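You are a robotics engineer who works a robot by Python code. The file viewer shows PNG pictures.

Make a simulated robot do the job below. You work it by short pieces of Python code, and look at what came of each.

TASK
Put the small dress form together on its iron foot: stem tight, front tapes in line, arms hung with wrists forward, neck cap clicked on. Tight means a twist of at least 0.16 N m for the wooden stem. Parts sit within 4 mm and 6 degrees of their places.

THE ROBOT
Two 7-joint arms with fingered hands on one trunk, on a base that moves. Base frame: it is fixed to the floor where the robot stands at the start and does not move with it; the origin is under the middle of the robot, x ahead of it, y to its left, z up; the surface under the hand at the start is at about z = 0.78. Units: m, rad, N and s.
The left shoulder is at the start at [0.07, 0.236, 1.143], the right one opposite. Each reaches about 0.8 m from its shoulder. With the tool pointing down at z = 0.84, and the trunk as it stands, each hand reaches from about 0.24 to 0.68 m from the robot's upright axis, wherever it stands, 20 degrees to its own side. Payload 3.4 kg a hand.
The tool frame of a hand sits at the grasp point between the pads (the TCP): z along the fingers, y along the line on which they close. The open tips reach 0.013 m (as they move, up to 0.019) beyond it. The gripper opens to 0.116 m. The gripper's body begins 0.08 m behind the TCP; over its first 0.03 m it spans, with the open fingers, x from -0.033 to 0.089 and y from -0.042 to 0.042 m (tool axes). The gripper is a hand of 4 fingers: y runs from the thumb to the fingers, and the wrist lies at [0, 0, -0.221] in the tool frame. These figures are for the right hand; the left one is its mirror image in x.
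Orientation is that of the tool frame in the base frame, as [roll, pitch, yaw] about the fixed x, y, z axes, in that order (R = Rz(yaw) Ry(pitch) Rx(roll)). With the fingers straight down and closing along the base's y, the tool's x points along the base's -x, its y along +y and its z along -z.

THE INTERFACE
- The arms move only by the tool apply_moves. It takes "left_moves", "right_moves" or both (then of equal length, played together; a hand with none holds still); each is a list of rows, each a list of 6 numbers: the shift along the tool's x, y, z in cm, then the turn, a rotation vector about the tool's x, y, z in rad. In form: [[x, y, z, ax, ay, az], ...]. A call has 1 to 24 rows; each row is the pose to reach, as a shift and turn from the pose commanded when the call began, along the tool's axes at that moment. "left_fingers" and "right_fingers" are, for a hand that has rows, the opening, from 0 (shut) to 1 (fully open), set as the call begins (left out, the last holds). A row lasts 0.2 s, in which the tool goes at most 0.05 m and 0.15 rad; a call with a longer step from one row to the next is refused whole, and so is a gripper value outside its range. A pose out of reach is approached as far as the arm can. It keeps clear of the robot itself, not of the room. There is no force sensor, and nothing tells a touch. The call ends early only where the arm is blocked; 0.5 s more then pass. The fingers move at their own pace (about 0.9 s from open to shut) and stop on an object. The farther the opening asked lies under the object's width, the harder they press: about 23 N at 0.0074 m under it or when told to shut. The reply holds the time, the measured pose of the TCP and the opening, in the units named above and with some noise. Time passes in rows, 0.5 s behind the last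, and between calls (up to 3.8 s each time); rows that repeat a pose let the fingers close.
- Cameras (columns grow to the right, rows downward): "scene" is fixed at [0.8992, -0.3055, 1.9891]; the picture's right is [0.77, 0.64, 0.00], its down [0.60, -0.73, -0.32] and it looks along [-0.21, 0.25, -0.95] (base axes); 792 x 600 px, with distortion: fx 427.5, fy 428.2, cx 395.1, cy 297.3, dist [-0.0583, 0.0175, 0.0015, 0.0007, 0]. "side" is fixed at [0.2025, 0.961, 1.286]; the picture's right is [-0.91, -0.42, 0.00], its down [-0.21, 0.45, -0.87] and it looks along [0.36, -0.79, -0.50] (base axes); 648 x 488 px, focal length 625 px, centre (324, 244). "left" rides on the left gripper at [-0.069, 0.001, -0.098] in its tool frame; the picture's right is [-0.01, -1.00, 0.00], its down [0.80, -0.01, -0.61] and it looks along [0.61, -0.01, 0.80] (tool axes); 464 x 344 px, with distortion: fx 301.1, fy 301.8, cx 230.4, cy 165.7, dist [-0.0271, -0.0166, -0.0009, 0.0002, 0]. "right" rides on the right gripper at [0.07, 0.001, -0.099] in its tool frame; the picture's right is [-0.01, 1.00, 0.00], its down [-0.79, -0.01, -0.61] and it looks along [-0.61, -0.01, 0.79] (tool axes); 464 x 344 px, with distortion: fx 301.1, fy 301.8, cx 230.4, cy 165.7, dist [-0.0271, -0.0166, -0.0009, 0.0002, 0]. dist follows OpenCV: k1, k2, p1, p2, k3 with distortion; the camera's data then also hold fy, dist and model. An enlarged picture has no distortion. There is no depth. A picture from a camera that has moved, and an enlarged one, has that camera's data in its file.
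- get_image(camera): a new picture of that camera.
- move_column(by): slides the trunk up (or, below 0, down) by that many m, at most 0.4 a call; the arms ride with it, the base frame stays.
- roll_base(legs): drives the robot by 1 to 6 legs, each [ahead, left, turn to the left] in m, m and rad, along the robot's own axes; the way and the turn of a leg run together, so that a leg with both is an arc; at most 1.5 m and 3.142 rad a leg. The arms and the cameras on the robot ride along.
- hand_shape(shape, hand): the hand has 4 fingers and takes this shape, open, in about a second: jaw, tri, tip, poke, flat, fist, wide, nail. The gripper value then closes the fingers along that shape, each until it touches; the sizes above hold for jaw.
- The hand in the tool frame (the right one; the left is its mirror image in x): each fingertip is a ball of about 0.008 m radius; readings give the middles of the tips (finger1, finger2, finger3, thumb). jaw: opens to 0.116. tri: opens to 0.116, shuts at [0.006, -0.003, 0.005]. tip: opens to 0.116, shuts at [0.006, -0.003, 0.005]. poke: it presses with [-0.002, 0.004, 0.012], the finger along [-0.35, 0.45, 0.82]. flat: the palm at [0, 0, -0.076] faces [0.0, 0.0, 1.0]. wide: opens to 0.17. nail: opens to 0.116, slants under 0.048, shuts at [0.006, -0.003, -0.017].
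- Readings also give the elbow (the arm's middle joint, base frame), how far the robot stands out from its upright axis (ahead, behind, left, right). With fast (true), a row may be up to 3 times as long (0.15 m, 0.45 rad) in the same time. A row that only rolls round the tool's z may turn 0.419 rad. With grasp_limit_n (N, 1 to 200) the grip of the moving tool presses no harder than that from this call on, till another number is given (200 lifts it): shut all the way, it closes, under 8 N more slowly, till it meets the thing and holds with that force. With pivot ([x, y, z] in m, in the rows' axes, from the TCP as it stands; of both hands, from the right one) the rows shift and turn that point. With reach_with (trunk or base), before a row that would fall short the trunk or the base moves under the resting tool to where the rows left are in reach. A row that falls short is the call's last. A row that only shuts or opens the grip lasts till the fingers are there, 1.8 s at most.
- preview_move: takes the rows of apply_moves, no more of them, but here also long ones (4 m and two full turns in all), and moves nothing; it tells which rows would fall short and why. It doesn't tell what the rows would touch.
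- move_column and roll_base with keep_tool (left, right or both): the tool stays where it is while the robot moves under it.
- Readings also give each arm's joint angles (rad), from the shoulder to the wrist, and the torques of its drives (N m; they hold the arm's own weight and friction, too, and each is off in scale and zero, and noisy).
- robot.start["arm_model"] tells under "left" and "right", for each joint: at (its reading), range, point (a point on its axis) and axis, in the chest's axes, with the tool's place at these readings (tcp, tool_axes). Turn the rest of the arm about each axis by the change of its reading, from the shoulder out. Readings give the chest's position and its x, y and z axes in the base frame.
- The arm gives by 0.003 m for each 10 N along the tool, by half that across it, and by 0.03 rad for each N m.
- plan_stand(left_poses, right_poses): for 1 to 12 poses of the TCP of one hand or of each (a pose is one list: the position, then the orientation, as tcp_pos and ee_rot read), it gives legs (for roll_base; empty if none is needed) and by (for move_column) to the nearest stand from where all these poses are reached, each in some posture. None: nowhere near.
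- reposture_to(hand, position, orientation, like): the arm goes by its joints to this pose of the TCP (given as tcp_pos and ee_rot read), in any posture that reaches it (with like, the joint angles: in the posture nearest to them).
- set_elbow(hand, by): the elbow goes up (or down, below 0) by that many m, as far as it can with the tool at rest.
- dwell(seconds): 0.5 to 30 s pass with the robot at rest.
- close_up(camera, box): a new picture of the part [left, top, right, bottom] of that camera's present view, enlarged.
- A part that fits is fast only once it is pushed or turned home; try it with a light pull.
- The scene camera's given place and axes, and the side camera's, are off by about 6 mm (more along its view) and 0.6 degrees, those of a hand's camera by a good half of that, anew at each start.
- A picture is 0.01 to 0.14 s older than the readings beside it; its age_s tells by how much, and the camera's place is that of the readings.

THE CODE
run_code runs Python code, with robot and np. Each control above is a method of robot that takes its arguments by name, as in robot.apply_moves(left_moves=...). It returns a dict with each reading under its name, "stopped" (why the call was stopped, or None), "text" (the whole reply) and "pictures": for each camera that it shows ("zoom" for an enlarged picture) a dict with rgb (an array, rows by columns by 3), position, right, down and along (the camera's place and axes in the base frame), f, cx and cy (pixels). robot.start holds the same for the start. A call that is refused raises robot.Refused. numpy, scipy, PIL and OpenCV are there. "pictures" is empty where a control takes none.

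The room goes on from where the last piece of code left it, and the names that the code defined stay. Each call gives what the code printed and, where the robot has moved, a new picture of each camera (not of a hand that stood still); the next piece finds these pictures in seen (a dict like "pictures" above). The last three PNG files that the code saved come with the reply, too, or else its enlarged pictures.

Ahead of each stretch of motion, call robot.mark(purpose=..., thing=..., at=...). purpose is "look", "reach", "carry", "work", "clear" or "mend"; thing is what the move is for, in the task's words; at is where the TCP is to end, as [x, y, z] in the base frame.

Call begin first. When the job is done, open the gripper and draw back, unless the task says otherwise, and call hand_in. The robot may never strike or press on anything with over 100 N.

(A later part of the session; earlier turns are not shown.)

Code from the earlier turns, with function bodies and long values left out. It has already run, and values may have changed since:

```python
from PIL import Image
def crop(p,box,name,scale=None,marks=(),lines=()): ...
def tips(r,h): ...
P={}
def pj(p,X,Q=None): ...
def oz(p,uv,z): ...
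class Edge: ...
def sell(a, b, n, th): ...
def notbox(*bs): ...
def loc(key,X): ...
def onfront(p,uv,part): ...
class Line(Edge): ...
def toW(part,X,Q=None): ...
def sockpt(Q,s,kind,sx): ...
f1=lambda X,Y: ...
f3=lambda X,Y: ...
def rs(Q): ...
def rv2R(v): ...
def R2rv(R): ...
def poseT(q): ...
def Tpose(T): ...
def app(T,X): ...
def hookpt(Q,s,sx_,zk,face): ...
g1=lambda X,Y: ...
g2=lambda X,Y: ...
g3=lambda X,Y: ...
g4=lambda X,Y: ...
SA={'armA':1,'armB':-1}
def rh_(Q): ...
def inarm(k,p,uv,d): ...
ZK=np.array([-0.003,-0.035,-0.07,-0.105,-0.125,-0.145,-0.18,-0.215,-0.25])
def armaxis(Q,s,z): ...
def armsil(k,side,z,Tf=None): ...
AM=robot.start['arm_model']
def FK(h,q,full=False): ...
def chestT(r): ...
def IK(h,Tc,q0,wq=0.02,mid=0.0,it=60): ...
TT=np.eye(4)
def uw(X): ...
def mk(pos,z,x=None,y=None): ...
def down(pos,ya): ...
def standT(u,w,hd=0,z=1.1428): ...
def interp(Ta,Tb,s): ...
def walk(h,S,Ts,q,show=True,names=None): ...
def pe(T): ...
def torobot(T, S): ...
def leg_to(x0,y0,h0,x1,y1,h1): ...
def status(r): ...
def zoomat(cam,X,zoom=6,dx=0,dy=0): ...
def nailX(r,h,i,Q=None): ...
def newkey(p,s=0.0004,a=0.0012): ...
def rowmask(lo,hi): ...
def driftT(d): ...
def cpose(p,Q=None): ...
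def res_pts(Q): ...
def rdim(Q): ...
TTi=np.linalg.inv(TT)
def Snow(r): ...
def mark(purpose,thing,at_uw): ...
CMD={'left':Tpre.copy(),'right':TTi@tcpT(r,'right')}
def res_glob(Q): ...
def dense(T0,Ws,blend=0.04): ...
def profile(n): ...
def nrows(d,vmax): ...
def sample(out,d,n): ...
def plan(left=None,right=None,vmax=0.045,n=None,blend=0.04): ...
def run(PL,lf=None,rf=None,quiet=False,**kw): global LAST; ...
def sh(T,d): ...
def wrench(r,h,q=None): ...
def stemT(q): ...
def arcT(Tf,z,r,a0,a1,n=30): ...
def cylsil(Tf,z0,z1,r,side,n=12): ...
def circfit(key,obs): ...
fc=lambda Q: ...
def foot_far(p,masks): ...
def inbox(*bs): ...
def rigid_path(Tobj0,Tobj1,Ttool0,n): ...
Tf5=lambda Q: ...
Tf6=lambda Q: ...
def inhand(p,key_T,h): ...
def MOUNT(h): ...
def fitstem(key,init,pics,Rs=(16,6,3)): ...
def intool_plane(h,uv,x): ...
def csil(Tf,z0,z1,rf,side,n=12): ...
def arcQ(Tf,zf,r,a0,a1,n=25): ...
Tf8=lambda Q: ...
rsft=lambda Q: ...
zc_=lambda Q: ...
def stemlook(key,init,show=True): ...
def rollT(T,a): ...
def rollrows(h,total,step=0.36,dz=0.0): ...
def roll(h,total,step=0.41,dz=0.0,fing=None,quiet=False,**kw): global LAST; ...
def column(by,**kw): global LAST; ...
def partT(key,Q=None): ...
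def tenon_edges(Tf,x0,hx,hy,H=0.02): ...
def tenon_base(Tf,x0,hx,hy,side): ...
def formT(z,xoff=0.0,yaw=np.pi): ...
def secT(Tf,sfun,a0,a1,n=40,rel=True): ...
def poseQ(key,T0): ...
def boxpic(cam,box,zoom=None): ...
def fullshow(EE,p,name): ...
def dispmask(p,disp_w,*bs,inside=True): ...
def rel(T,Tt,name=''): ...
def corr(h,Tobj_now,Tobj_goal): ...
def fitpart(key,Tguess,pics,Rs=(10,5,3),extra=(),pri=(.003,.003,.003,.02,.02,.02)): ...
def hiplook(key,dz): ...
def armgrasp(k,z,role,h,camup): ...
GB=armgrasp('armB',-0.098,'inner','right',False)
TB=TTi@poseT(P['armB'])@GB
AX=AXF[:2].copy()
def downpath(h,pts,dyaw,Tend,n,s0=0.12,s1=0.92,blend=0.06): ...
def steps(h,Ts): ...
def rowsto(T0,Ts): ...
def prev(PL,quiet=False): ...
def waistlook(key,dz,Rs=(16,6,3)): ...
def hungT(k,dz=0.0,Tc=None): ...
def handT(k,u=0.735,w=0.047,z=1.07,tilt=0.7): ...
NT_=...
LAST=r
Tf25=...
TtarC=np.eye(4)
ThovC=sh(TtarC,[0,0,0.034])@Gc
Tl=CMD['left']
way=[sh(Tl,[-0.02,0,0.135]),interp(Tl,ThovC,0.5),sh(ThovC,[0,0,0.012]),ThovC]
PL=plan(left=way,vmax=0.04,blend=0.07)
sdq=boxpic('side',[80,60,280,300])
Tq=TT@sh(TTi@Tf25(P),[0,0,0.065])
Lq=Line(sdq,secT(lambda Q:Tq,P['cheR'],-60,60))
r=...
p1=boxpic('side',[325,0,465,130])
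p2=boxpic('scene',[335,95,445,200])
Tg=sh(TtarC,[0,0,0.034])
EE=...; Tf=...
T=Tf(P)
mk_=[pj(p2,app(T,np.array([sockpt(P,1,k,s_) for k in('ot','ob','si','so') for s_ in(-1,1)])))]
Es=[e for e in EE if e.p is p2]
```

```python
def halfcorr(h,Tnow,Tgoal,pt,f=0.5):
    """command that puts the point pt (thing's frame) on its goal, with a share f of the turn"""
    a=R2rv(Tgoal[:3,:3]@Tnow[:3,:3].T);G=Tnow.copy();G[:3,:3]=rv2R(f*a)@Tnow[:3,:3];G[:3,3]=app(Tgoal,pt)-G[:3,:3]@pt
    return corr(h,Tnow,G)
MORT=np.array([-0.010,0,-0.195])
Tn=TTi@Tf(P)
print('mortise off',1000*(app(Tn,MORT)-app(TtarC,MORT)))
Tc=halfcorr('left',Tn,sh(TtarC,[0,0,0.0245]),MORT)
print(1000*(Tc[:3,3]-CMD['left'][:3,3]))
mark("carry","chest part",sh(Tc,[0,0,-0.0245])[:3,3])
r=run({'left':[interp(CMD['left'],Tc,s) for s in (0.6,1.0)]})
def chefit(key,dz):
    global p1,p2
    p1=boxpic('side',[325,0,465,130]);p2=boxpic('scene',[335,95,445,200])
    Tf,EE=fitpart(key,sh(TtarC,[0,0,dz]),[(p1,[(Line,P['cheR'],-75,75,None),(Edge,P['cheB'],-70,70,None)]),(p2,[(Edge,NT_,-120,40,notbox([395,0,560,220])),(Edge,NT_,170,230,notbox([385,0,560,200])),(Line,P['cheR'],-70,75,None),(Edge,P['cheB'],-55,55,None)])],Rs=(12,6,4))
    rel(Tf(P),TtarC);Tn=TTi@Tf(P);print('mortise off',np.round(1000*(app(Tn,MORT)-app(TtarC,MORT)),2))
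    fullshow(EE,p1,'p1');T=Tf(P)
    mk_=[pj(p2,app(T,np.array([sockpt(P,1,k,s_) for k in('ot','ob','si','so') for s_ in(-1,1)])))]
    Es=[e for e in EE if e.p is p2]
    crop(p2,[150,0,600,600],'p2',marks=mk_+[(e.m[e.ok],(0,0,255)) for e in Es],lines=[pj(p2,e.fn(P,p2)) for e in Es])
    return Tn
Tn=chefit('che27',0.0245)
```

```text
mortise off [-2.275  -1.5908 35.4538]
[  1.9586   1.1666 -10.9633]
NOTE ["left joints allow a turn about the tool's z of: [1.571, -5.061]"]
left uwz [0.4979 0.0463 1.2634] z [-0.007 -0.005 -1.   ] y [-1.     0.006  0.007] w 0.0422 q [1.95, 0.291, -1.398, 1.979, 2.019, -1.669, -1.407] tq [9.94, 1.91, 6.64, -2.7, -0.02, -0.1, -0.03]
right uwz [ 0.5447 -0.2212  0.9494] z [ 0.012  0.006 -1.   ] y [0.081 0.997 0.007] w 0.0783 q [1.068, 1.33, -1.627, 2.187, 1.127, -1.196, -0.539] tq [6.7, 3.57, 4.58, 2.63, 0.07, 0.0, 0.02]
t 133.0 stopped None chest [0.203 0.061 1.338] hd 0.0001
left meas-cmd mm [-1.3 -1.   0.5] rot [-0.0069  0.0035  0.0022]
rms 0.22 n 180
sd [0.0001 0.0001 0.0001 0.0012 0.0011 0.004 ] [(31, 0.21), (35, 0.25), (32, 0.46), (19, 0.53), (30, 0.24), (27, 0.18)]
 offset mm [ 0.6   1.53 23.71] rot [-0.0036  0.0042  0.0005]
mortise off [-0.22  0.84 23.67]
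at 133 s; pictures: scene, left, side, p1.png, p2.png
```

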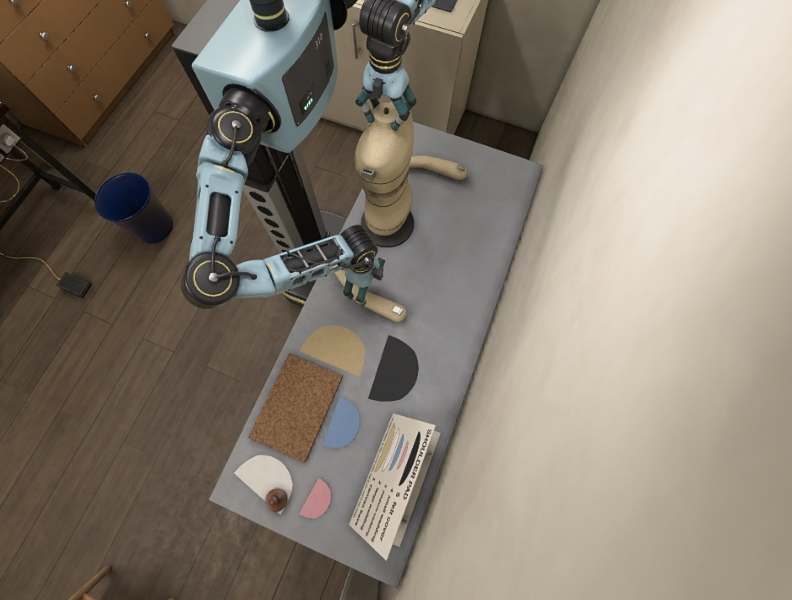

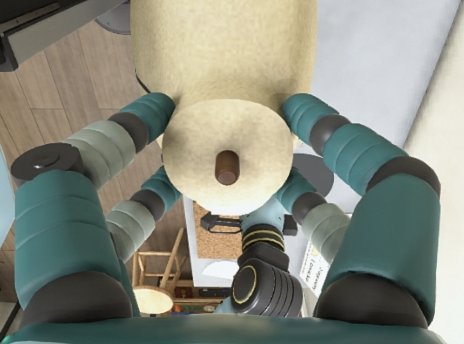

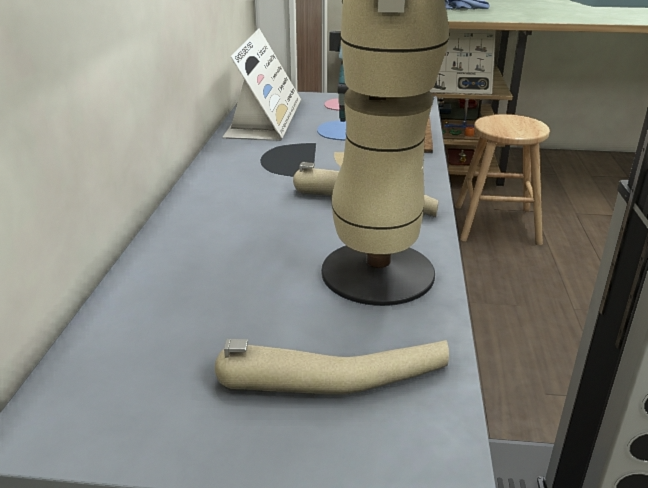

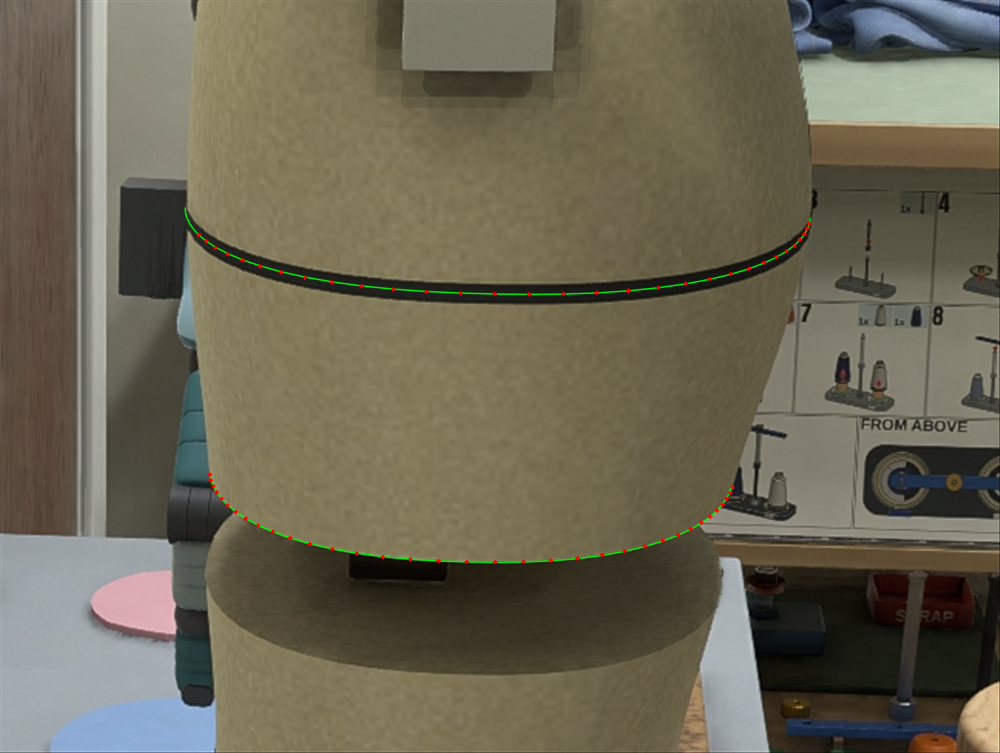

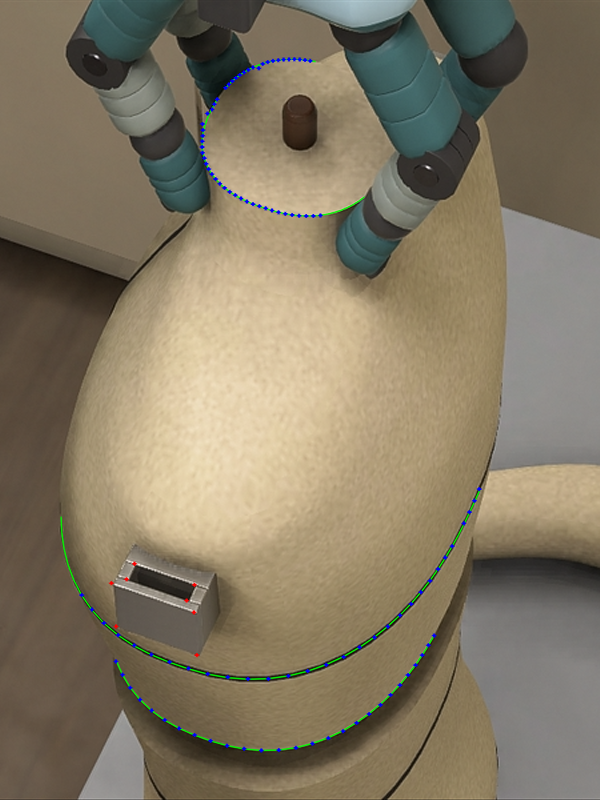

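```python
T0=CMD['left']
r=run({'left':[sh(T0,[0.00015,-0.0007,-0.003]),sh(T0,[0.00015,-0.0007,-0.0105])]})
Tn=chefit('che28',0.013)
```

```text
NOTE ["left joints allow a turn about the tool's z of: [1.571, -5.061]"]
left uwz [0.4968 0.0474 1.2526] z [-0.007 -0.005 -1.   ] y [-1.     0.006  0.007] w 0.0422 q [1.93, 0.291, -1.415, 1.997, 1.997, -1.649, -1.4] tq [9.72, 1.44, 6.57, -2.6, -0.02, -0.08, -0.05]
right uwz [ 0.5447 -0.2211  0.9494] z [ 0.012  0.006 -1.   ] y [0.081 0.997 0.007] w 0.0783 q [1.068, 1.33, -1.627, 2.187, 1.127, -1.196, -0.539] tq [6.53, 3.69, 4.58, 2.57, 0.07, 0.02, 0.01]
t 134.1 stopped None chest [0.203 0.061 1.338] hd 0.0001
left meas-cmd mm [-2.6  0.8  0.2] rot [-0.0069  0.0035  0.0022]
rms 0.37 n 182
sd [0.0001 0.0001 0.0001 0.0012 0.0011 0.004 ] [(31, 0.26), (35, 1.07), (33, 0.43), (19, 0.48), (31, 0.18), (27, 0.24)]
 offset mm [ 0.59  0.98 12.9 ] rot [-0.0036  0.0051  0.0033]
mortise off [-0.41  0.31 12.85]
at 134 s; pictures: scene, left, side, p1.png, p2.png
```

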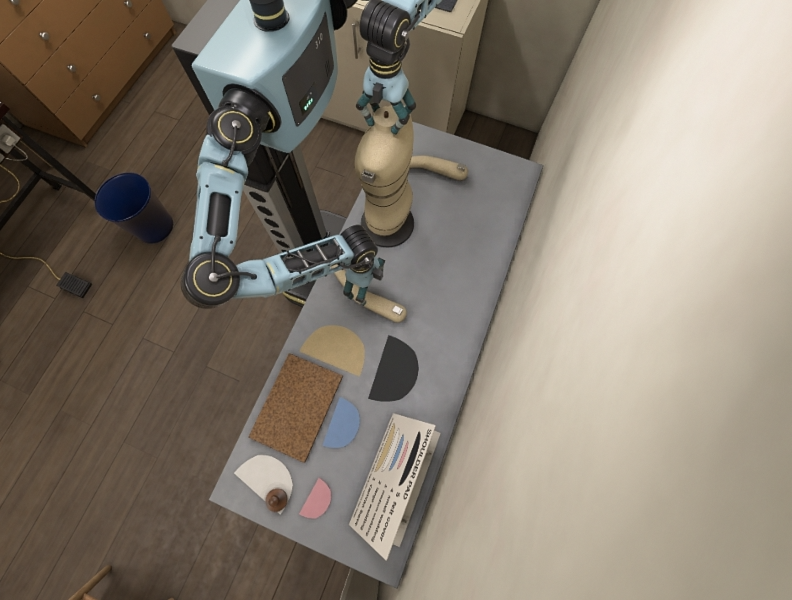

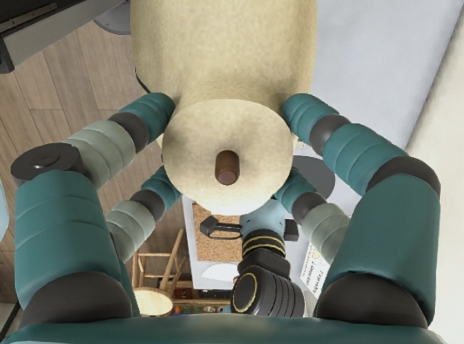

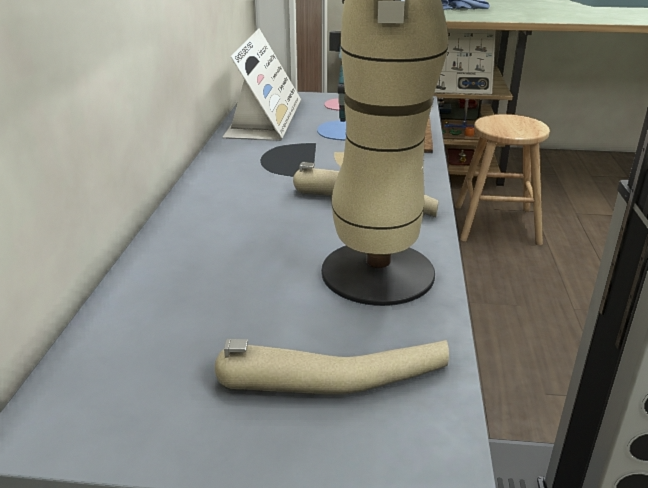

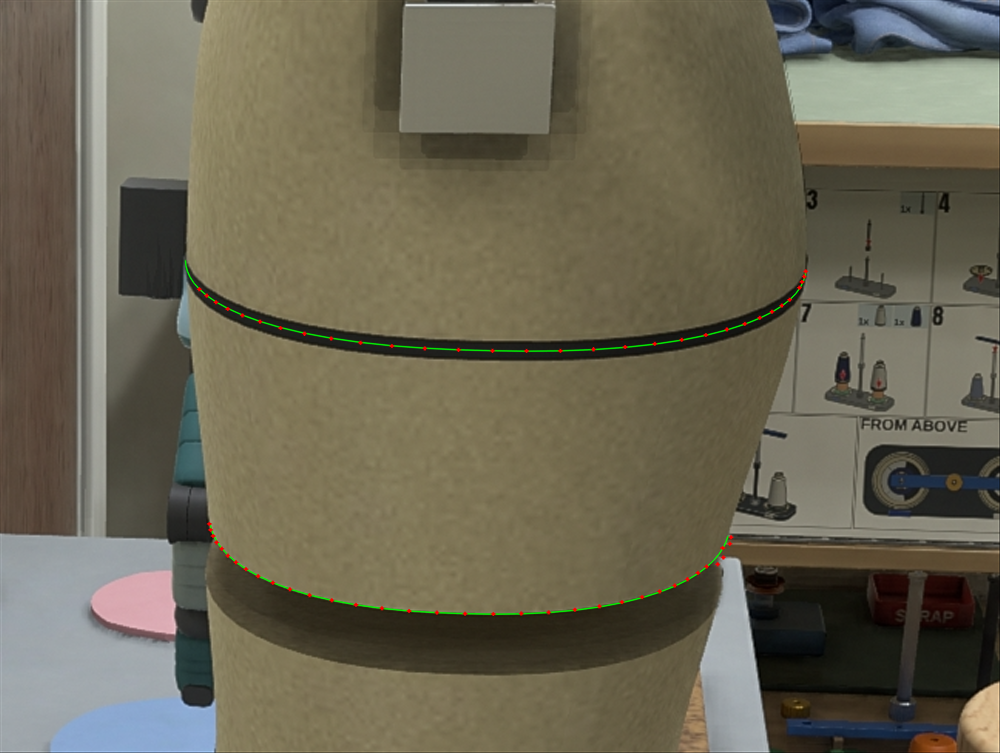

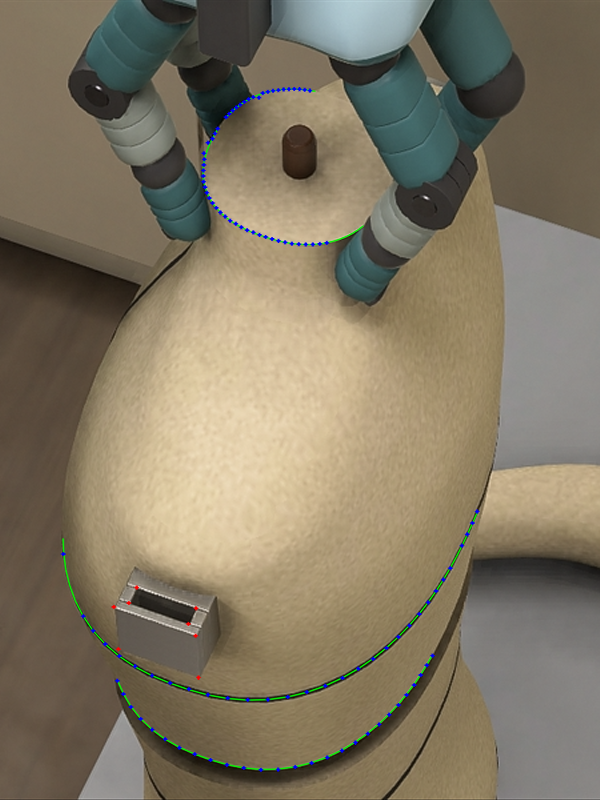

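```python
T0=CMD['left']
r=run({'left':[sh(T0,[-0.0001,-0.0004,-0.008]),sh(T0,[-0.0003,-0.0007,-0.0147])]})
Tn=chefit('che29',0.0)
```

```text
NOTE ["left joints allow a turn about the tool's z of: [1.571, -5.061]"]
left uwz [0.4971 0.0442 1.2395] z [-0.005 -0.003 -1.   ] y [-1.     0.006  0.005] w 0.0422 q [1.923, 0.29, -1.45, 2.012, 1.972, -1.616, -1.396] tq [9.1, 1.38, 4.85, -2.07, -0.01, -0.07, -0.08]
right uwz [ 0.5439 -0.2217  0.9512] z [ 0.015  0.006 -1.   ] y [0.083 0.997 0.008] w 0.0783 q [1.066, 1.328, -1.627, 2.185, 1.126, -1.194, -0.539] tq [6.63, 2.95, 4.63, 2.4, 0.14, 0.0, -0.03]
t 135.2 stopped None chest [0.204 0.061 1.339] hd 0.0001
left meas-cmd mm [-2.  -1.8  1.8] rot [-0.0049  0.0015  0.0022]
rms 0.6 n 161
sd [0.0001 0.0001 0.0001 0.0015 0.0013 0.0046] [(31, 0.29), (31, 1.32), (33, 0.72), (20, 0.54), (27, 0.26), (13, 1.93)]
 offset mm [ 0.15 -0.49 -0.26] rot [-0.0001 -0.002  -0.0013]
mortise off [ 0.53 -0.52 -0.24]
at 135 s; pictures: scene, left, side, p1.png, p2.png
```

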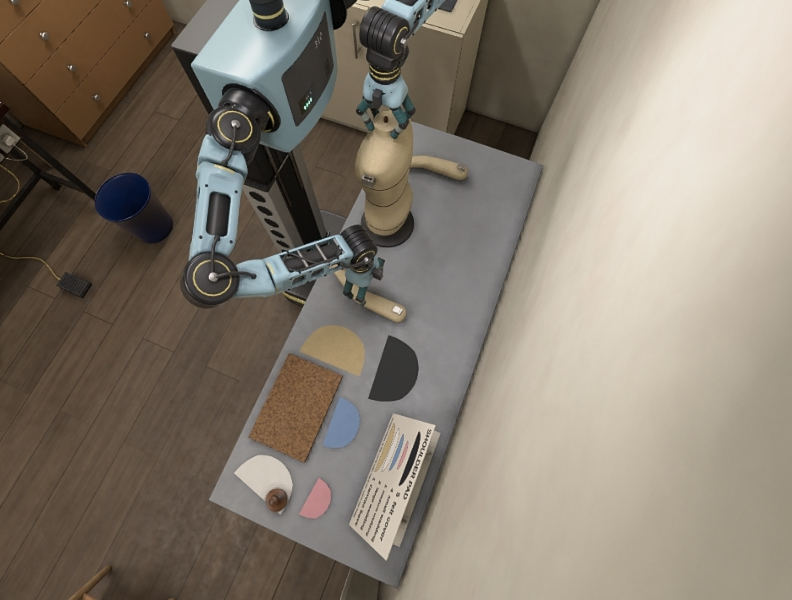

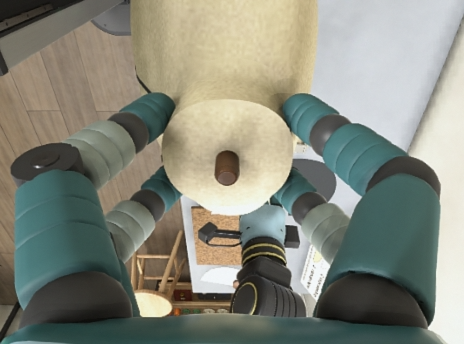

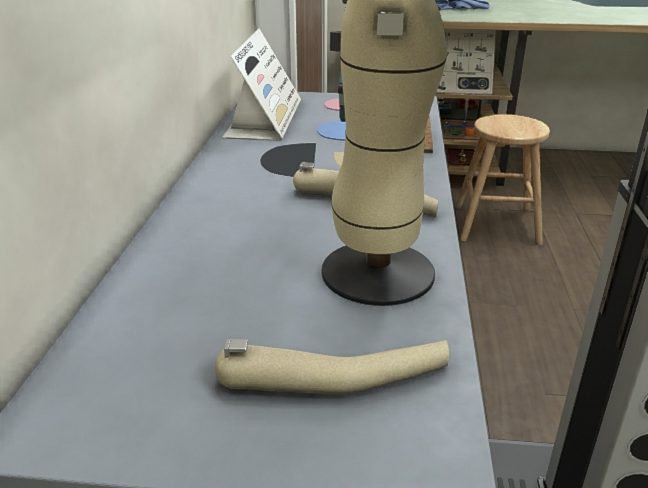

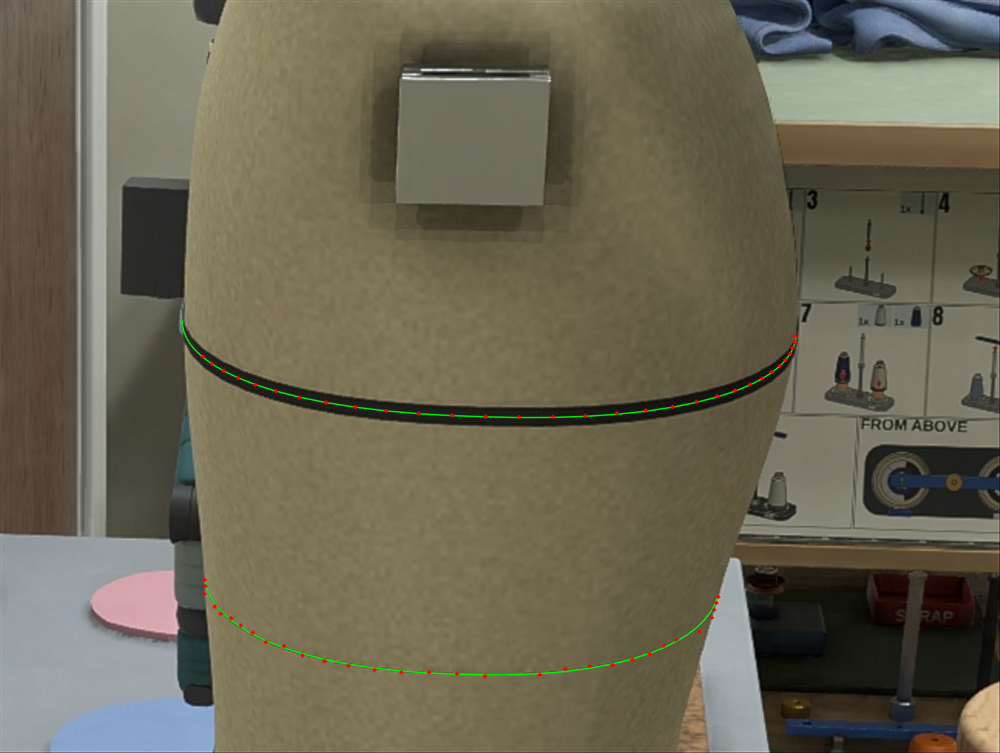

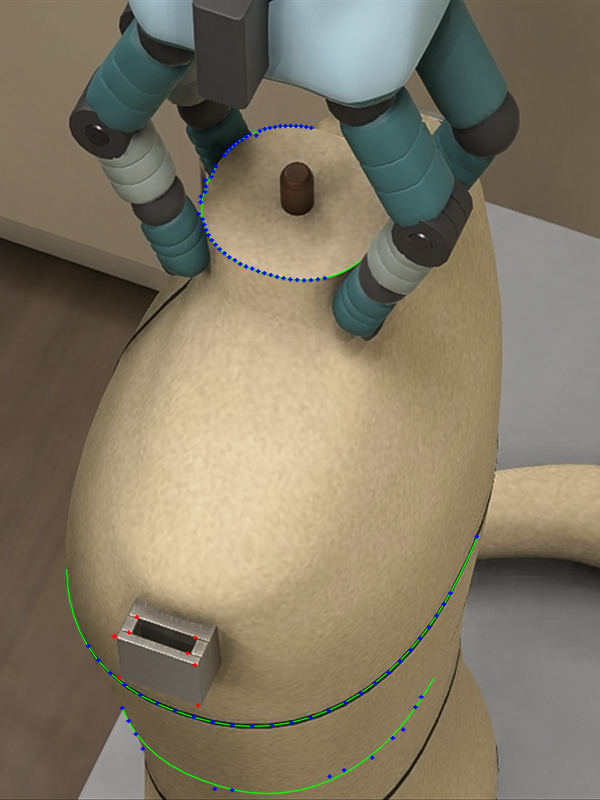

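```python
print(np.round(AM['left']['range'],2).tolist());print(np.round(AM['right']['range'],2).tolist())
print(LAST['left_fingertips'],LAST['right_fingertips'],LAST['left_elbow'] if 'left_elbow' in LAST else [k for k in LAST])
print(LAST['text'])
print('TB',np.round(TB,4));print('GB',np.round(GB,4));print(ZK)
print(np.round(TTi@poseT(P['armB']),4));print(np.round(TTi@poseT(P['armA']),4))
pr=boxpic('right',[0,0,464,344],2);Image.fromarray(pr['rgb']).save('pr.png')
```

```text
[[-1.15, 2.97], [-0.4, 2.57], [-2.57, 2.57], [0.03, 2.51], [-2.86, 2.86], [-2.01, 2.01], [-3.0, 3.0]]
[[-1.15, 2.97], [-0.4, 2.57], [-2.57, 2.57], [0.03, 2.51], [-2.86, 2.86], [-2.01, 2.01], [-3.0, 3.0]]
[[-0.0187, 0.0289, 0.0055], [0.0192, 0.0272, 0.0054], [0.0188, -0.028, 0.0042], [-0.0192, -0.029, 0.0036]] [[0.019, 0.0466, 0.0045], [-0.019, 0.0469, 0.0048], [-0.0191, -0.0466, 0.0045], [0.019, -0.0467, 0.0039]] [0.3884, 0.4942, 1.4312]
t: 135.2
left_tcp_pos: [0.459, 0.196, 1.2395]
left_ee_rot: [3.137, -0.003, -1.262]
left_width: 0.0422
left_shape: jaw
left_fingertips: [[-0.0187, 0.0289, 0.0055], [0.0192, 0.0272, 0.0054], [0.0188, -0.028, 0.0042], [-0.0192, -0.029, 0.0036]]
left_joint angles: [1.923, 0.29, -1.45, 2.012, 1.972, -1.616, -1.396]
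left_joint torques: [9.1, 1.38, 4.85, -2.07, -0.01, -0.07, -0.08]
left_elbow: [0.3884, 0.4942, 1.4312]
right_tcp_pos: [0.5858, -0.0423, 0.9512]
right_ee_rot: [3.134, 0.014, -2.91]
right_width: 0.0783
right_shape: jaw
right_fingertips: [[0.019, 0.0466, 0.0045], [-0.019, 0.0469, 0.0048], [-0.0191, -0.0466, 0.0045], [0.019, -0.0467, 0.0039]]
right_joint angles: [1.066, 1.328, -1.627, 2.185, 1.126, -1.194, -0.539]
right_joint torques: [6.63, 2.95, 4.63, 2.4, 0.14, 0.0, -0.03]
right_elbow: [0.4717, -0.3013, 1.2914]
left joints allow a turn about the tool's z of: [1.571, -5.061]
trunk travel left (down, up): [-0.845, 0.095]
robot x, y, heading: [0.1735, 0.1169, 0.315]
stands out: [0.391, 0.263, 0.342, 0.561]
chest position: [0.1751, 0.1209, 1.3391]
chest axes: [[0.95, 0.3123, -0.0017], [-0.3123, 0.95, 0.0011], [0.0019, -0.0005, 1.0]]
TB [[-0.9965  0.0823  0.0159  0.546 ]
 [ 0.0823  0.9966  0.0044 -0.219 ]
 [-0.0155  0.0057 -0.9999  0.7983]
 [ 0.      0.      0.      1.    ]]
GB [[-0.0635  0.998   0.     -0.0072]
 [ 0.      0.     -1.     -0.0326]
 [-0.998  -0.0635  0.     -0.098 ]
 [ 0.      0.      0.      1.    ]]
[-0.003 -0.035 -0.07  -0.105 -0.125 -0.145 -0.18  -0.215 -0.25 ]
[[ 0.1454 -0.0159  0.9892  0.6435]
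 [ 0.9894 -0.0044 -0.1455 -0.2263]
 [ 0.0066  0.9999  0.0151  0.8325]
 [ 0.      0.      0.      1.    ]]
[[ 0.0936  0.0146  0.9955  0.6551]
 [-0.9956 -0.0015  0.0936  0.3037]
 [ 0.0028 -0.9999  0.0144  0.8324]
 [ 0.      0.      0.      1.    ]]
at 135 s; pictures: pr.png
```

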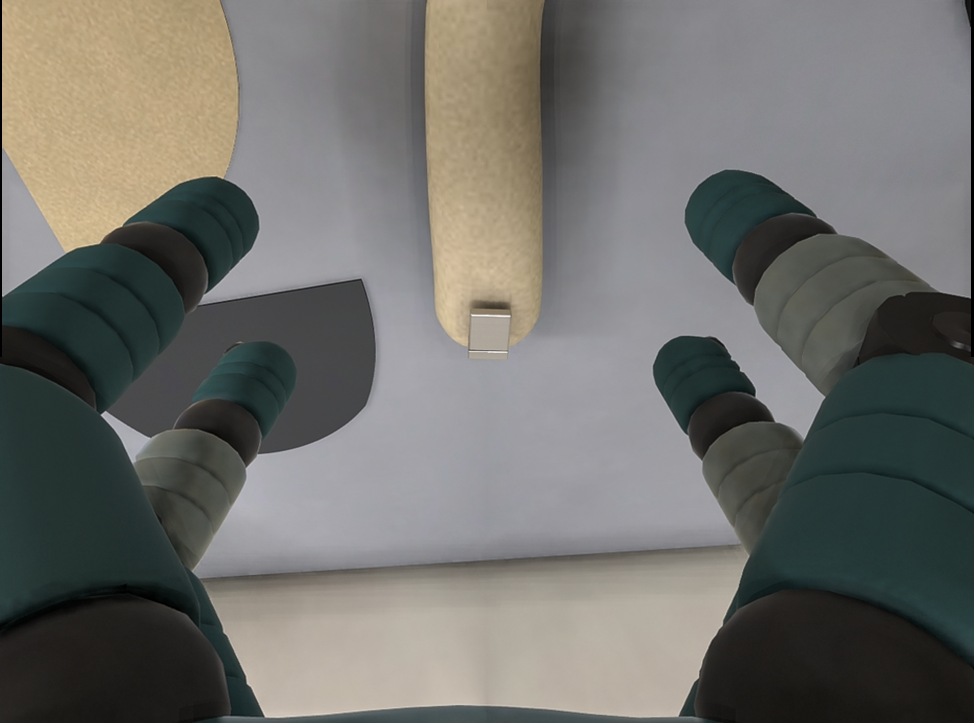

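```python
zz=np.linspace(-0.005,-0.25,40)
Tb=poseT(P['armB'])
crop(pr,[250,0,750,450],'pr',lines=[pj(pr,armsil('armB',s_,zz[:22])(P,pr)) for s_ in(-1,1)],marks=[pj(pr,app(Tb,np.array([hookpt(P,-1,s_,k,1) for s_ in(-1,1) for k in('tip','top')])))])
print('felt edge',[np.round(uw(oz(pr,uv,0.78)),3) for uv in[(238,100),(225,20),(228,170)]])
# obstacle model
ZF=np.array([0.778,0.795,0.80,0.86,0.8625,0.90,0.9626,1.0,1.0478,1.103,1.15,1.18,1.2,1.215,1.2428,1.256])
AF=np.array([0.085,0.085,0.02,0.02,0.058,0.069,0.055,0.055,0.06,0.072,0.072,0.052,0.038,0.028,0.027,0.005])
BF=np.array([0.085,0.085,0.02,0.02,0.082,0.09,0.077,0.074,0.079,0.09,0.1,0.1,0.06,0.028,0.027,0.005])
th_=np.linspace(0,2*np.pi,72,endpoint=False)
FORM=np.concatenate([sell(np.interp(z,ZF,AF),np.interp(z,ZF,BF),2.3,th_)+[AX[0],AX[1],z] for z in np.arange(0.78,1.256,0.005)])
FORM=np.r_[FORM,[[AX[0]+du,AX[1]+s_*0.111,z] for du in(-.013,0,.013) for s_ in(-1,1) for z in(1.147,1.158,1.169)]]
from scipy.spatial import cKDTree
def armpts(k,T):
    C,t,r_=armaxis(P,SA[k],np.linspace(-0.003,-0.255,30));return app(T,C),r_
def handsph(h,op=0.08):
    s=1 if h=='right' else -1;Sx=[]
    for x in(-.019,.019):
        for y in(-1,1):
            Sx+=[[x,y*(op/2+.008),.005,.009],[x,y*(op/2+.02),-.02,.011],[x,y*max(op/2+.022,.05),-.045,.013],[x,y*.04,-.075,.014]]
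    Sx+=[[0,0,-.105,.045],[0,0,-.15,.045],[0,0,-.19,.045],[0,0,-.221,.06],[s*.07,0,-.1,.022],[s*.05,0,-.11,.022]]
    return np.array(Sx)
def robsph(h,S,q,op=0.08):
    T,pts,axs=FK(h,q,True);T=S@T;pts=app(S,pts);H=handsph(h,op)
    fore=[np.r_[pts[3]+(pts[5]-pts[3])*t,0.05 if t>0 else 0.07] for t in np.linspace(0,0.85,6)]
    up=[np.r_[pts[1]+(pts[3]-pts[1])*t,0.055] for t in np.linspace(0.2,0.8,4)]
    return np.r_[np.c_[app(T,H[:,:3]),H[:,3]],fore,up]
def clr(Sp,tree):
    d=tree.query(Sp[:,:3])[0]-Sp[:,3];i=d.argmin();return round(d[i],3),int(i),round((0.90-Sp[:,0]-Sp[:,3]).min(),3),round((Sp[:,2]-Sp[:,3]-0.778).min(),3)
TREE=cKDTree(FORM)
S=Snow(LAST);ql=np.array(LAST['left_joint angles']);qr=np.array(LAST['right_joint angles'])
for tilt in (0.7,0.9):
  for (u_,z_) in((0.735,1.07),(0.72,1.10)):
    H=handT('armB',u_,0.047,z_,tilt);Gg=armgrasp('armB',-0.098,'inner','right',False);Gr=armgrasp('armB',-0.025,'outer','left',True)
    print('tilt',tilt,u_,z_)
    q1=walk('right',S,[TB,sh(TB,[0.02,0,0.1]),sh(H@Gg,[0,-0.12,0]),H@Gg],qr,show=False)[-1]
    print(' giver',np.round(q1,2),clr(robsph('right',S,q1,0.04),TREE),'arm',clr(np.c_[armpts('armB',H)],TREE))
    q2,e1,e2=IK('left',np.linalg.inv(S)@H@Gr,[0.7,0.55,-0.88,1.2,2.4,-1.0,0.5]);print(' recv',np.round(q2,2),round(e1,4),clr(robsph('left',S,q2,0.08),TREE))
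    q3=walk('left',S,[sh(H@Gr,[-0.03,0.15,0.01]),sh(hungT('armB',0.03)@Gr,[0,0.02,0]),hungT('armB')@Gr],q2)
```

```text
felt edge [array([ 0.541, -0.323,  0.78 ]), array([ 0.511, -0.317,  0.78 ]), array([ 0.57 , -0.338,  0.78 ])]
tilt 0.7 0.735 1.07
 giver [ 0.63  0.34 -0.65  1.01  2.23 -1.26 -2.66] (np.float64(0.11), 14, np.float64(0.1), np.float64(0.214)) arm (np.float64(0.036), 29, np.float64(0.083), np.float64(0.188))
 recv [ 0.89  0.31 -0.89  0.87  2.44 -1.19  0.49] 0.0 (np.float64(0.131), 22, np.float64(0.048), np.float64(0.287))
0 [ 0.77  0.64 -0.76  1.04  2.51 -1.4   0.52] err 0.0000 0.000 worst 0.000 elbow [0.45 0.45 1.19]
1 [-0.61  0.98  0.23  2.23  2.51 -1.16 -0.13] err 0.0000 0.000 worst 0.000 elbow [0.21 0.53 1.2 ]
2 [-0.53  0.97  0.05  2.19  2.46 -1.1  -0.19] err 0.0000 0.000 worst 0.000 elbow [0.22 0.52 1.19]
tilt 0.7 0.72 1.1
 giver [ 0.65  0.49 -0.8   1.22  2.39 -1.12 -2.61] (np.float64(0.094), 14, np.float64(0.115), np.float64(0.244)) arm (np.float64(0.02), 29, np.float64(0.098), np.float64(0.218))
 recv [ 0.87  0.41 -0.89  1.1   2.44 -1.1   0.6 ] 0.0 (np.float64(0.129), 10, np.float64(0.063), np.float64(0.317))
0 [ 0.72  0.72 -0.7   1.23  2.51 -1.34  0.61] err 0.0000 0.000 worst 0.000 elbow [0.43 0.46 1.19]
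1 [-0.61  0.98  0.23  2.23  2.51 -1.16 -0.13] err 0.0000 0.000 worst 0.000 elbow [0.21 0.53 1.2 ]
2 [-0.53  0.97  0.05  2.19  2.46 -1.1  -0.19] err 0.0000 0.000 worst 0.000 elbow [0.22 0.52 1.19]
tilt 0.9 0.735 1.07
 giver [ 0.71  0.42 -0.87  1.01  2.45 -1.19 -2.53] (np.float64(0.113), 14, np.float64(0.104), np.float64(0.223)) arm (np.float64(0.02), 29, np.float64(0.069), np.float64(0.217))
 recv [ 0.95  0.25 -0.92  0.71  2.48 -1.25  0.63] 0.0 (np.float64(0.115), 22, np.float64(0.038), np.float64(0.27))
0 [ 0.82  0.59 -0.79  0.92  2.51 -1.44  0.67] err 0.0000 0.000 worst 0.000 elbow [0.46 0.43 1.19]
1 [-0.61  0.98  0.23  2.23  2.51 -1.16 -0.13] err 0.0000 0.000 worst 0.000 elbow [0.21 0.53 1.2 ]
2 [-0.53  0.97  0.05  2.19  2.46 -1.1  -0.19] err 0.0000 0.000 worst 0.000 elbow [0.22 0.52 1.19]
tilt 0.9 0.72 1.1
 giver [ 0.66  0.51 -0.83  1.22  2.42 -1.11 -2.43] (np.float64(0.097), 14, np.float64(0.119), np.float64(0.253)) arm (np.float64(0.002), 29, np.float64(0.084), np.float64(0.247))
 recv [ 0.9   0.37 -0.92  0.98  2.47 -1.14  0.74] 0.0 (np.float64(0.145), 10, np.float64(0.053), np.float64(0.3))
0 [ 0.76  0.68 -0.73  1.13  2.51 -1.37  0.77] err 0.0000 0.000 worst 0.000 elbow [0.44 0.45 1.19]
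1 [-0.61  0.98  0.23  2.23  2.51 -1.16 -0.12] err 0.0000 0.000 worst 0.000 elbow [0.21 0.53 1.2 ]
2 [-0.53  0.97  0.05  2.19  2.46 -1.11 -0.19] err 0.0000 0.000 worst 0.000 elbow [0.22 0.52 1.19]
at 135 s; pictures: pr.png
```

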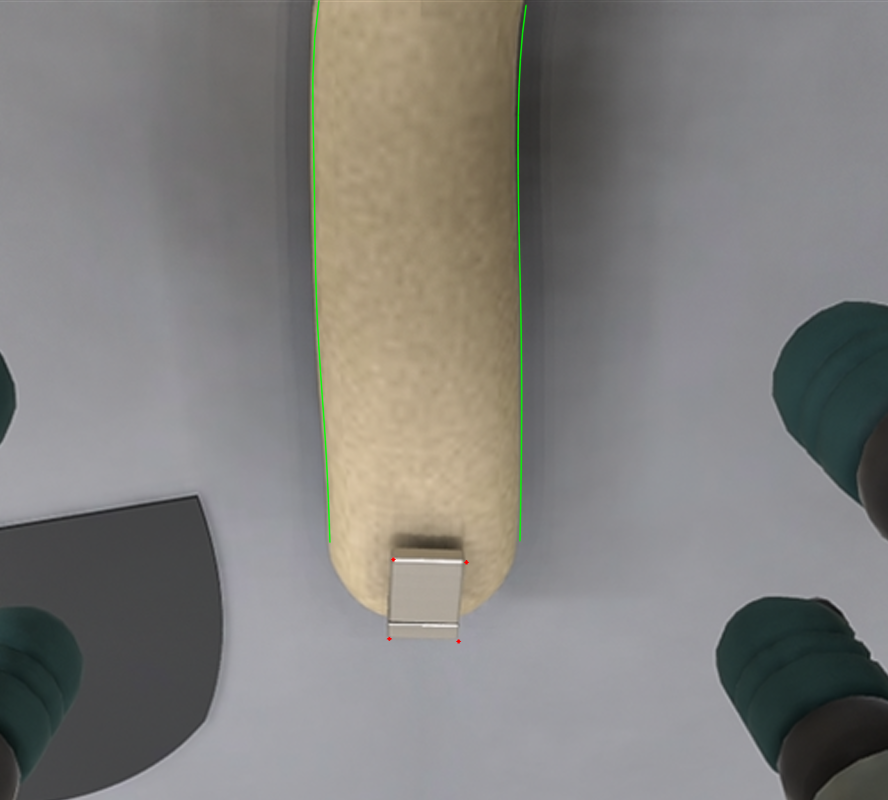

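```python
Si=np.linalg.inv(S)
HB=handT('armB',0.735,0.047,1.08,0.7);GgB=armgrasp('armB',-0.098,'inner','right',False);GrB=armgrasp('armB',-0.025,'outer','left',True)
PREL=sh(HB@GrB,[0,0.085,0])
qpre,e1,e2=IK('left',Si@PREL,[0.8,0.5,-0.85,1.0,2.45,-1.3,0.5]);print(np.round(qpre,2),e1,e2)
W1=sh(CMD['left'],[0,0.03,0.045]);qa,e1,e2=IK('left',Si@W1,ql)
def jpath(h,qa,qb,Ta,Tb,n=12,bump=None):
    """way poses along a joint-space line, bent so that the ends are Ta and Tb exactly"""
    Ea=np.linalg.inv(S@FK(h,qa))@Ta;Eb=np.linalg.inv(S@FK(h,qb))@Tb;out=[]
    for s in np.linspace(0,1,n+1)[1:]:
        T=S@FK(h,qa+(qb-qa)*s)@interp(Ea,Eb,s)
        if bump is not None: T=sh(T,np.array(bump)*np.sin(np.pi*s))
        out.append(T)
    return out
WL=[W1]+jpath('left',qa,qpre,W1,PREL)
PL=plan(left=WL,vmax=0.048);print(len(PL['left']),steps('left',PL['left']))
q=ql.copy()
for i,T in enumerate(PL['left']):
    q,e1,e2=IK('left',Si@T,q)
    if i%2==0 or i==len(PL['left'])-1: print(i,np.round(T[:3,3],3),np.round(T[:3,2],2),np.round(q,2),[float(x) for x in clr(robsph('left',S,q,0.08),TREE)])
prev(PL)
```

```text
[ 0.88  0.46 -0.83  0.89  2.47 -1.34  0.51] 3.3142888422356546e-08 1.3554167114316965e-07
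29 (np.float64(0.035), np.float64(0.144))
0 [0.499 0.056 1.252] [-0.  0. -1.] [ 1.94  0.33 -1.43  2.02  2.   -1.65 -1.42] [0.009, 12.0, 0.308, 0.46]
2 [0.505 0.063 1.287] [-0.09 -0.07 -0.99] [ 2.    0.41 -1.42  1.95  2.15 -1.63 -1.38] [0.034, 12.0, 0.314, 0.49]
4 [0.517 0.046 1.295] [-0.2  -0.19 -0.96] [ 1.96  0.43 -1.43  1.86  2.22 -1.56 -1.24] [0.041, 4.0, 0.279, 0.489]
6 [0.533 0.033 1.301] [-0.29 -0.31 -0.9 ] [ 1.92  0.44 -1.44  1.76  2.3  -1.51 -1.11] [0.044, 0.0, 0.242, 0.488]
8 [0.552 0.024 1.306] [-0.37 -0.42 -0.83] [ 1.87  0.46 -1.46  1.67  2.38 -1.45 -0.98] [0.046, 0.0, 0.206, 0.488]
10 [0.575 0.019 1.308] [-0.42 -0.53 -0.73] [ 1.82  0.47 -1.48  1.59  2.46 -1.41 -0.86] [0.052, 0.0, 0.172, 0.483]
12 [0.6   0.019 1.307] [-0.45 -0.63 -0.63] [ 1.73  0.48 -1.46  1.5   2.51 -1.39 -0.71] [0.061, 0.0, 0.14, 0.477]
14 [0.627 0.022 1.301] [-0.46 -0.72 -0.52] [ 1.6   0.49 -1.37  1.41  2.51 -1.39 -0.54] [0.074, 0.0, 0.111, 0.47]
16 [0.655 0.029 1.291] [-0.44 -0.8  -0.41] [ 1.47  0.49 -1.28  1.33  2.51 -1.39 -0.37] [0.09, 0.0, 0.088, 0.461]
18 [0.684 0.04  1.275] [-0.4  -0.87 -0.31] [ 1.35  0.49 -1.2   1.25  2.51 -1.38 -0.2 ] [0.11, 0.0, 0.069, 0.447]
20 [0.71  0.055 1.253] [-0.33 -0.92 -0.21] [ 1.24  0.49 -1.12  1.16  2.51 -1.37 -0.04] [0.12, 9.0, 0.056, 0.421]
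22 [0.735 0.074 1.225] [-0.25 -0.96 -0.13] [ 1.13  0.48 -1.05  1.08  2.51 -1.36  0.12] [0.126, 9.0, 0.05, 0.397]
24 [0.756 0.096 1.192] [-0.15 -0.99 -0.06] [ 1.03  0.48 -0.97  1.    2.51 -1.35  0.28] [0.136, 9.0, 0.051, 0.367]
26 [0.772 0.12  1.155] [-0.05 -1.   -0.01] [ 0.93  0.48 -0.9   0.92  2.51 -1.34  0.43] [0.15, 9.0, 0.05, 0.317]
28 [0.778 0.131 1.14 ] [-0. -1.  0.] [ 0.9   0.47 -0.87  0.89  2.51 -1.33  0.49] [0.157, 9.0, 0.048, 0.297]
every row is in reach
at 135 s; pictures: scene, side
```

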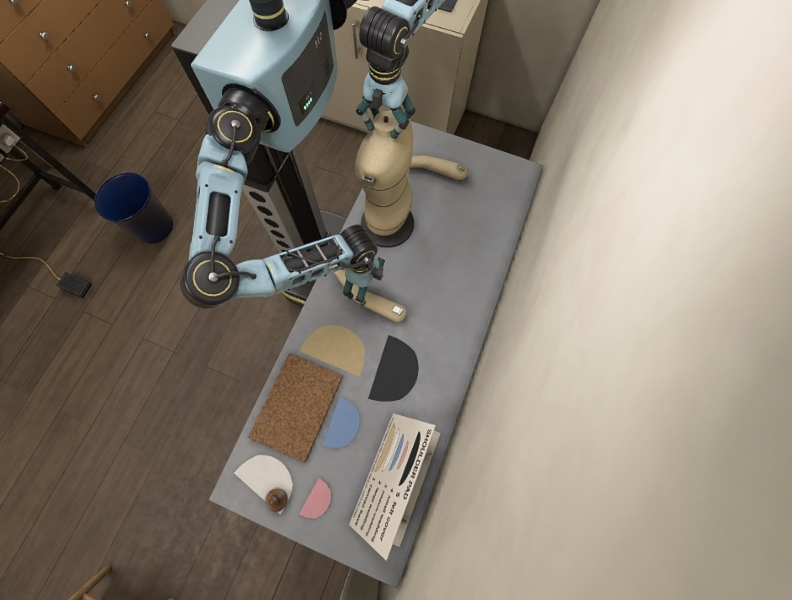

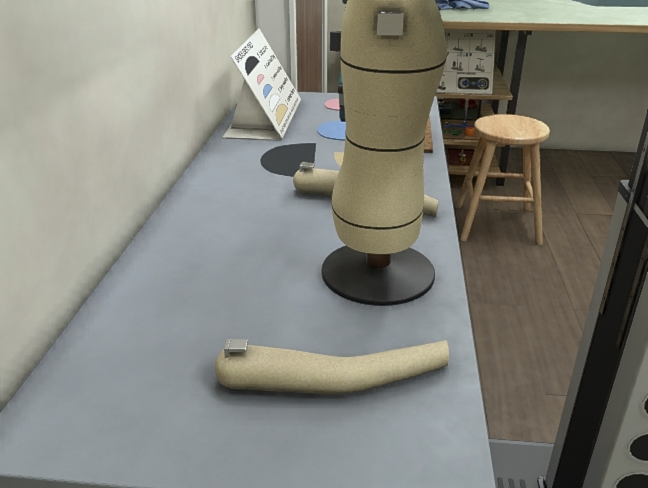

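```python
W1=sh(CMD['left'],[0,0.02,0.045]);qa,e1,e2=IK('left',Si@W1,ql)
J=jpath('left',qa,qpre,W1,PREL,bump=[0,0.06,0])
PA=plan(left=[W1]+J[:3],vmax=0.048);PA['left']=[CMD['left'].copy()]+PA['left']
print(len(PA['left']),steps('left',PA['left']))
mark("clear","chest part",J[2][:3,3])
r=run(PA,lf=0.68)
TBc=sh(TB,[0.002,0.002,0])
PB=plan(left=J[3:],vmax=0.0485);n=len(PB['left'])
PR=plan(right=[TBc],vmax=0.03)['right'];PB['right']=[CMD['right'].copy()]*(n-len(PR))+PR
print(n,steps('left',PB['left']),steps('right',PB['right']))
```

```text
10 (np.float64(0.033), np.float64(0.143))
NOTE ["left joints allow a turn about the tool's z of: [2.094, -4.363]"]
left uwz [0.5385 0.0653 1.3033] z [-0.329 -0.351 -0.877] y [-0.674 -0.563  0.478] w 0.0786 q [1.847, 0.552, -1.377, 1.806, 2.306, -1.55, -1.061] tq [10.69, -0.21, 6.23, -1.85, 0.36, 0.1, 0.01]
right uwz [ 0.5443 -0.2216  0.9512] z [ 0.013  0.007 -1.   ] y [0.082 0.997 0.008] w 0.0783 q [1.068, 1.332, -1.627, 2.189, 1.127, -1.196, -0.541] tq [6.46, 3.09, 4.54, 2.54, 0.08, 0.03, -0.02]
t 138.6 stopped None chest [0.204 0.06  1.338] hd 0.0001
left meas-cmd mm [ 0.4  1.4 -0.3] rot [-0.      0.0023 -0.0016]
22 (np.float64(0.022), np.float64(0.144)) (np.float64(0.025), np.float64(0.0))
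at 139 s; pictures: scene, left, side
```

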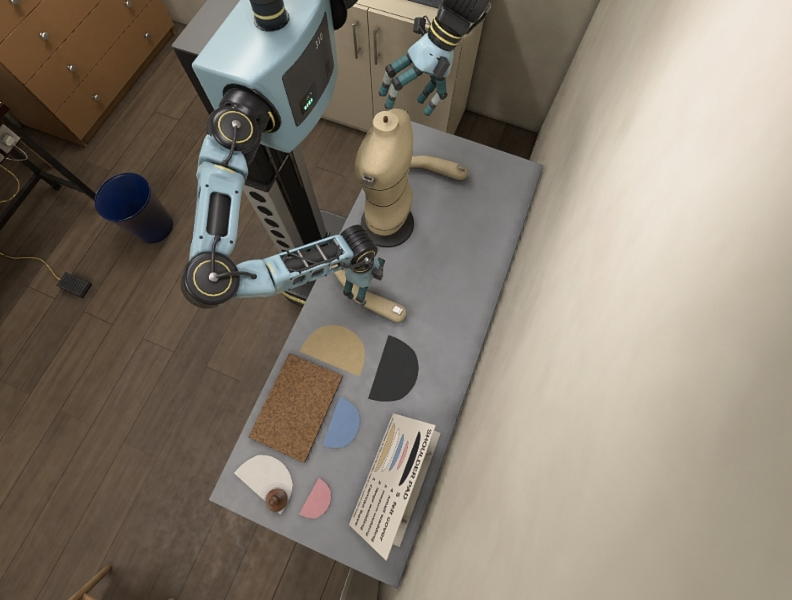

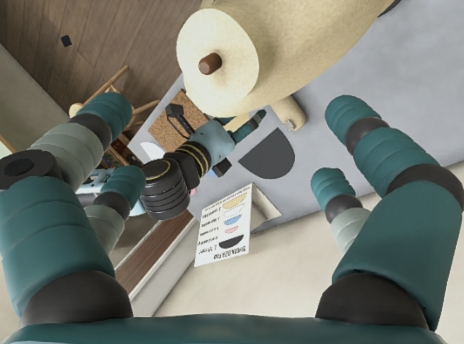

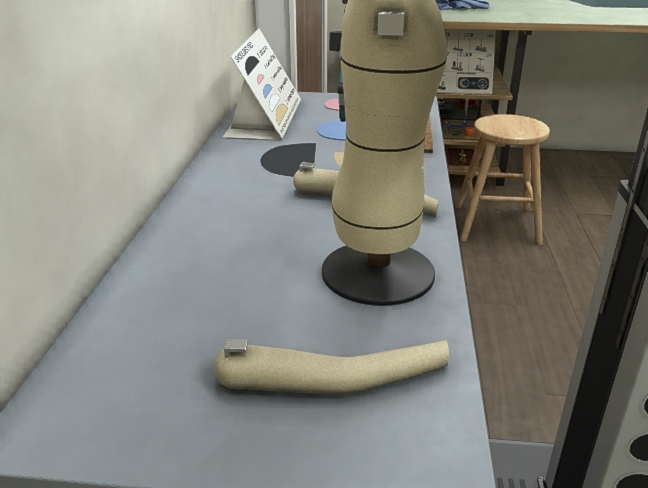

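```python
ok=prev(PB)
if ok:
    mark("reach","arm (the form's right arm)",TBc[:3,3])
    r=run(PB)
    pr=boxpic('right',[0,0,464,344],2)
    crop(pr,[0,0,pr['rgb'].shape[1],pr['rgb'].shape[0]],'pr',lines=[pj(pr,armsil('armB',s_,zz[:22])(P,pr)) for s_ in(-1,1)],marks=[pj(pr,app(Tb,np.array([hookpt(P,-1,s_,k,1) for s_ in(-1,1) for k in('tip','top')])))])
    print(np.round(uw(tips(r,'right')),4))
```

```text
every row is in reach
NOTE ["left joints allow a turn about the tool's z of: [3.665, -2.618]", "right joints allow a turn about the tool's z of: [3.665, -2.793]"]
left uwz [0.7745 0.1305 1.1387] z [ 0.001 -1.    -0.001] y [ 0.81   0.002 -0.586] w 0.0786 q [0.866, 0.478, -0.822, 0.934, 2.468, -1.319, 0.518] tq [12.72, 2.22, 4.69, 3.64, 0.84, -0.11, 0.0]
right uwz [ 0.5451 -0.2186  0.7997] z [ 0.013  0.007 -1.   ] y [0.082 0.997 0.008] w 0.0783 q [0.826, 1.03, -1.724, 1.737, 0.934, -0.89, -0.513] tq [7.04, 4.23, 3.86, 3.02, 0.0, 0.05, 0.06]
t 143.6 stopped None chest [0.205 0.061 1.338] hd 0.0001
left meas-cmd mm [-3.1 -0.2 -0.8] rot [0.0013 0.0014 0.0014]
right meas-cmd mm [-2.9 -1.6  1.4] rot [0.0022 0.0033 0.0001]
[[ 0.53   -0.1706  0.7953]
 [ 0.5679 -0.1734  0.7955]
 [ 0.5604 -0.2666  0.7951]
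 [ 0.5224 -0.2636  0.7952]]
at 144 s; pictures: scene, right, left, side, pr.png
```

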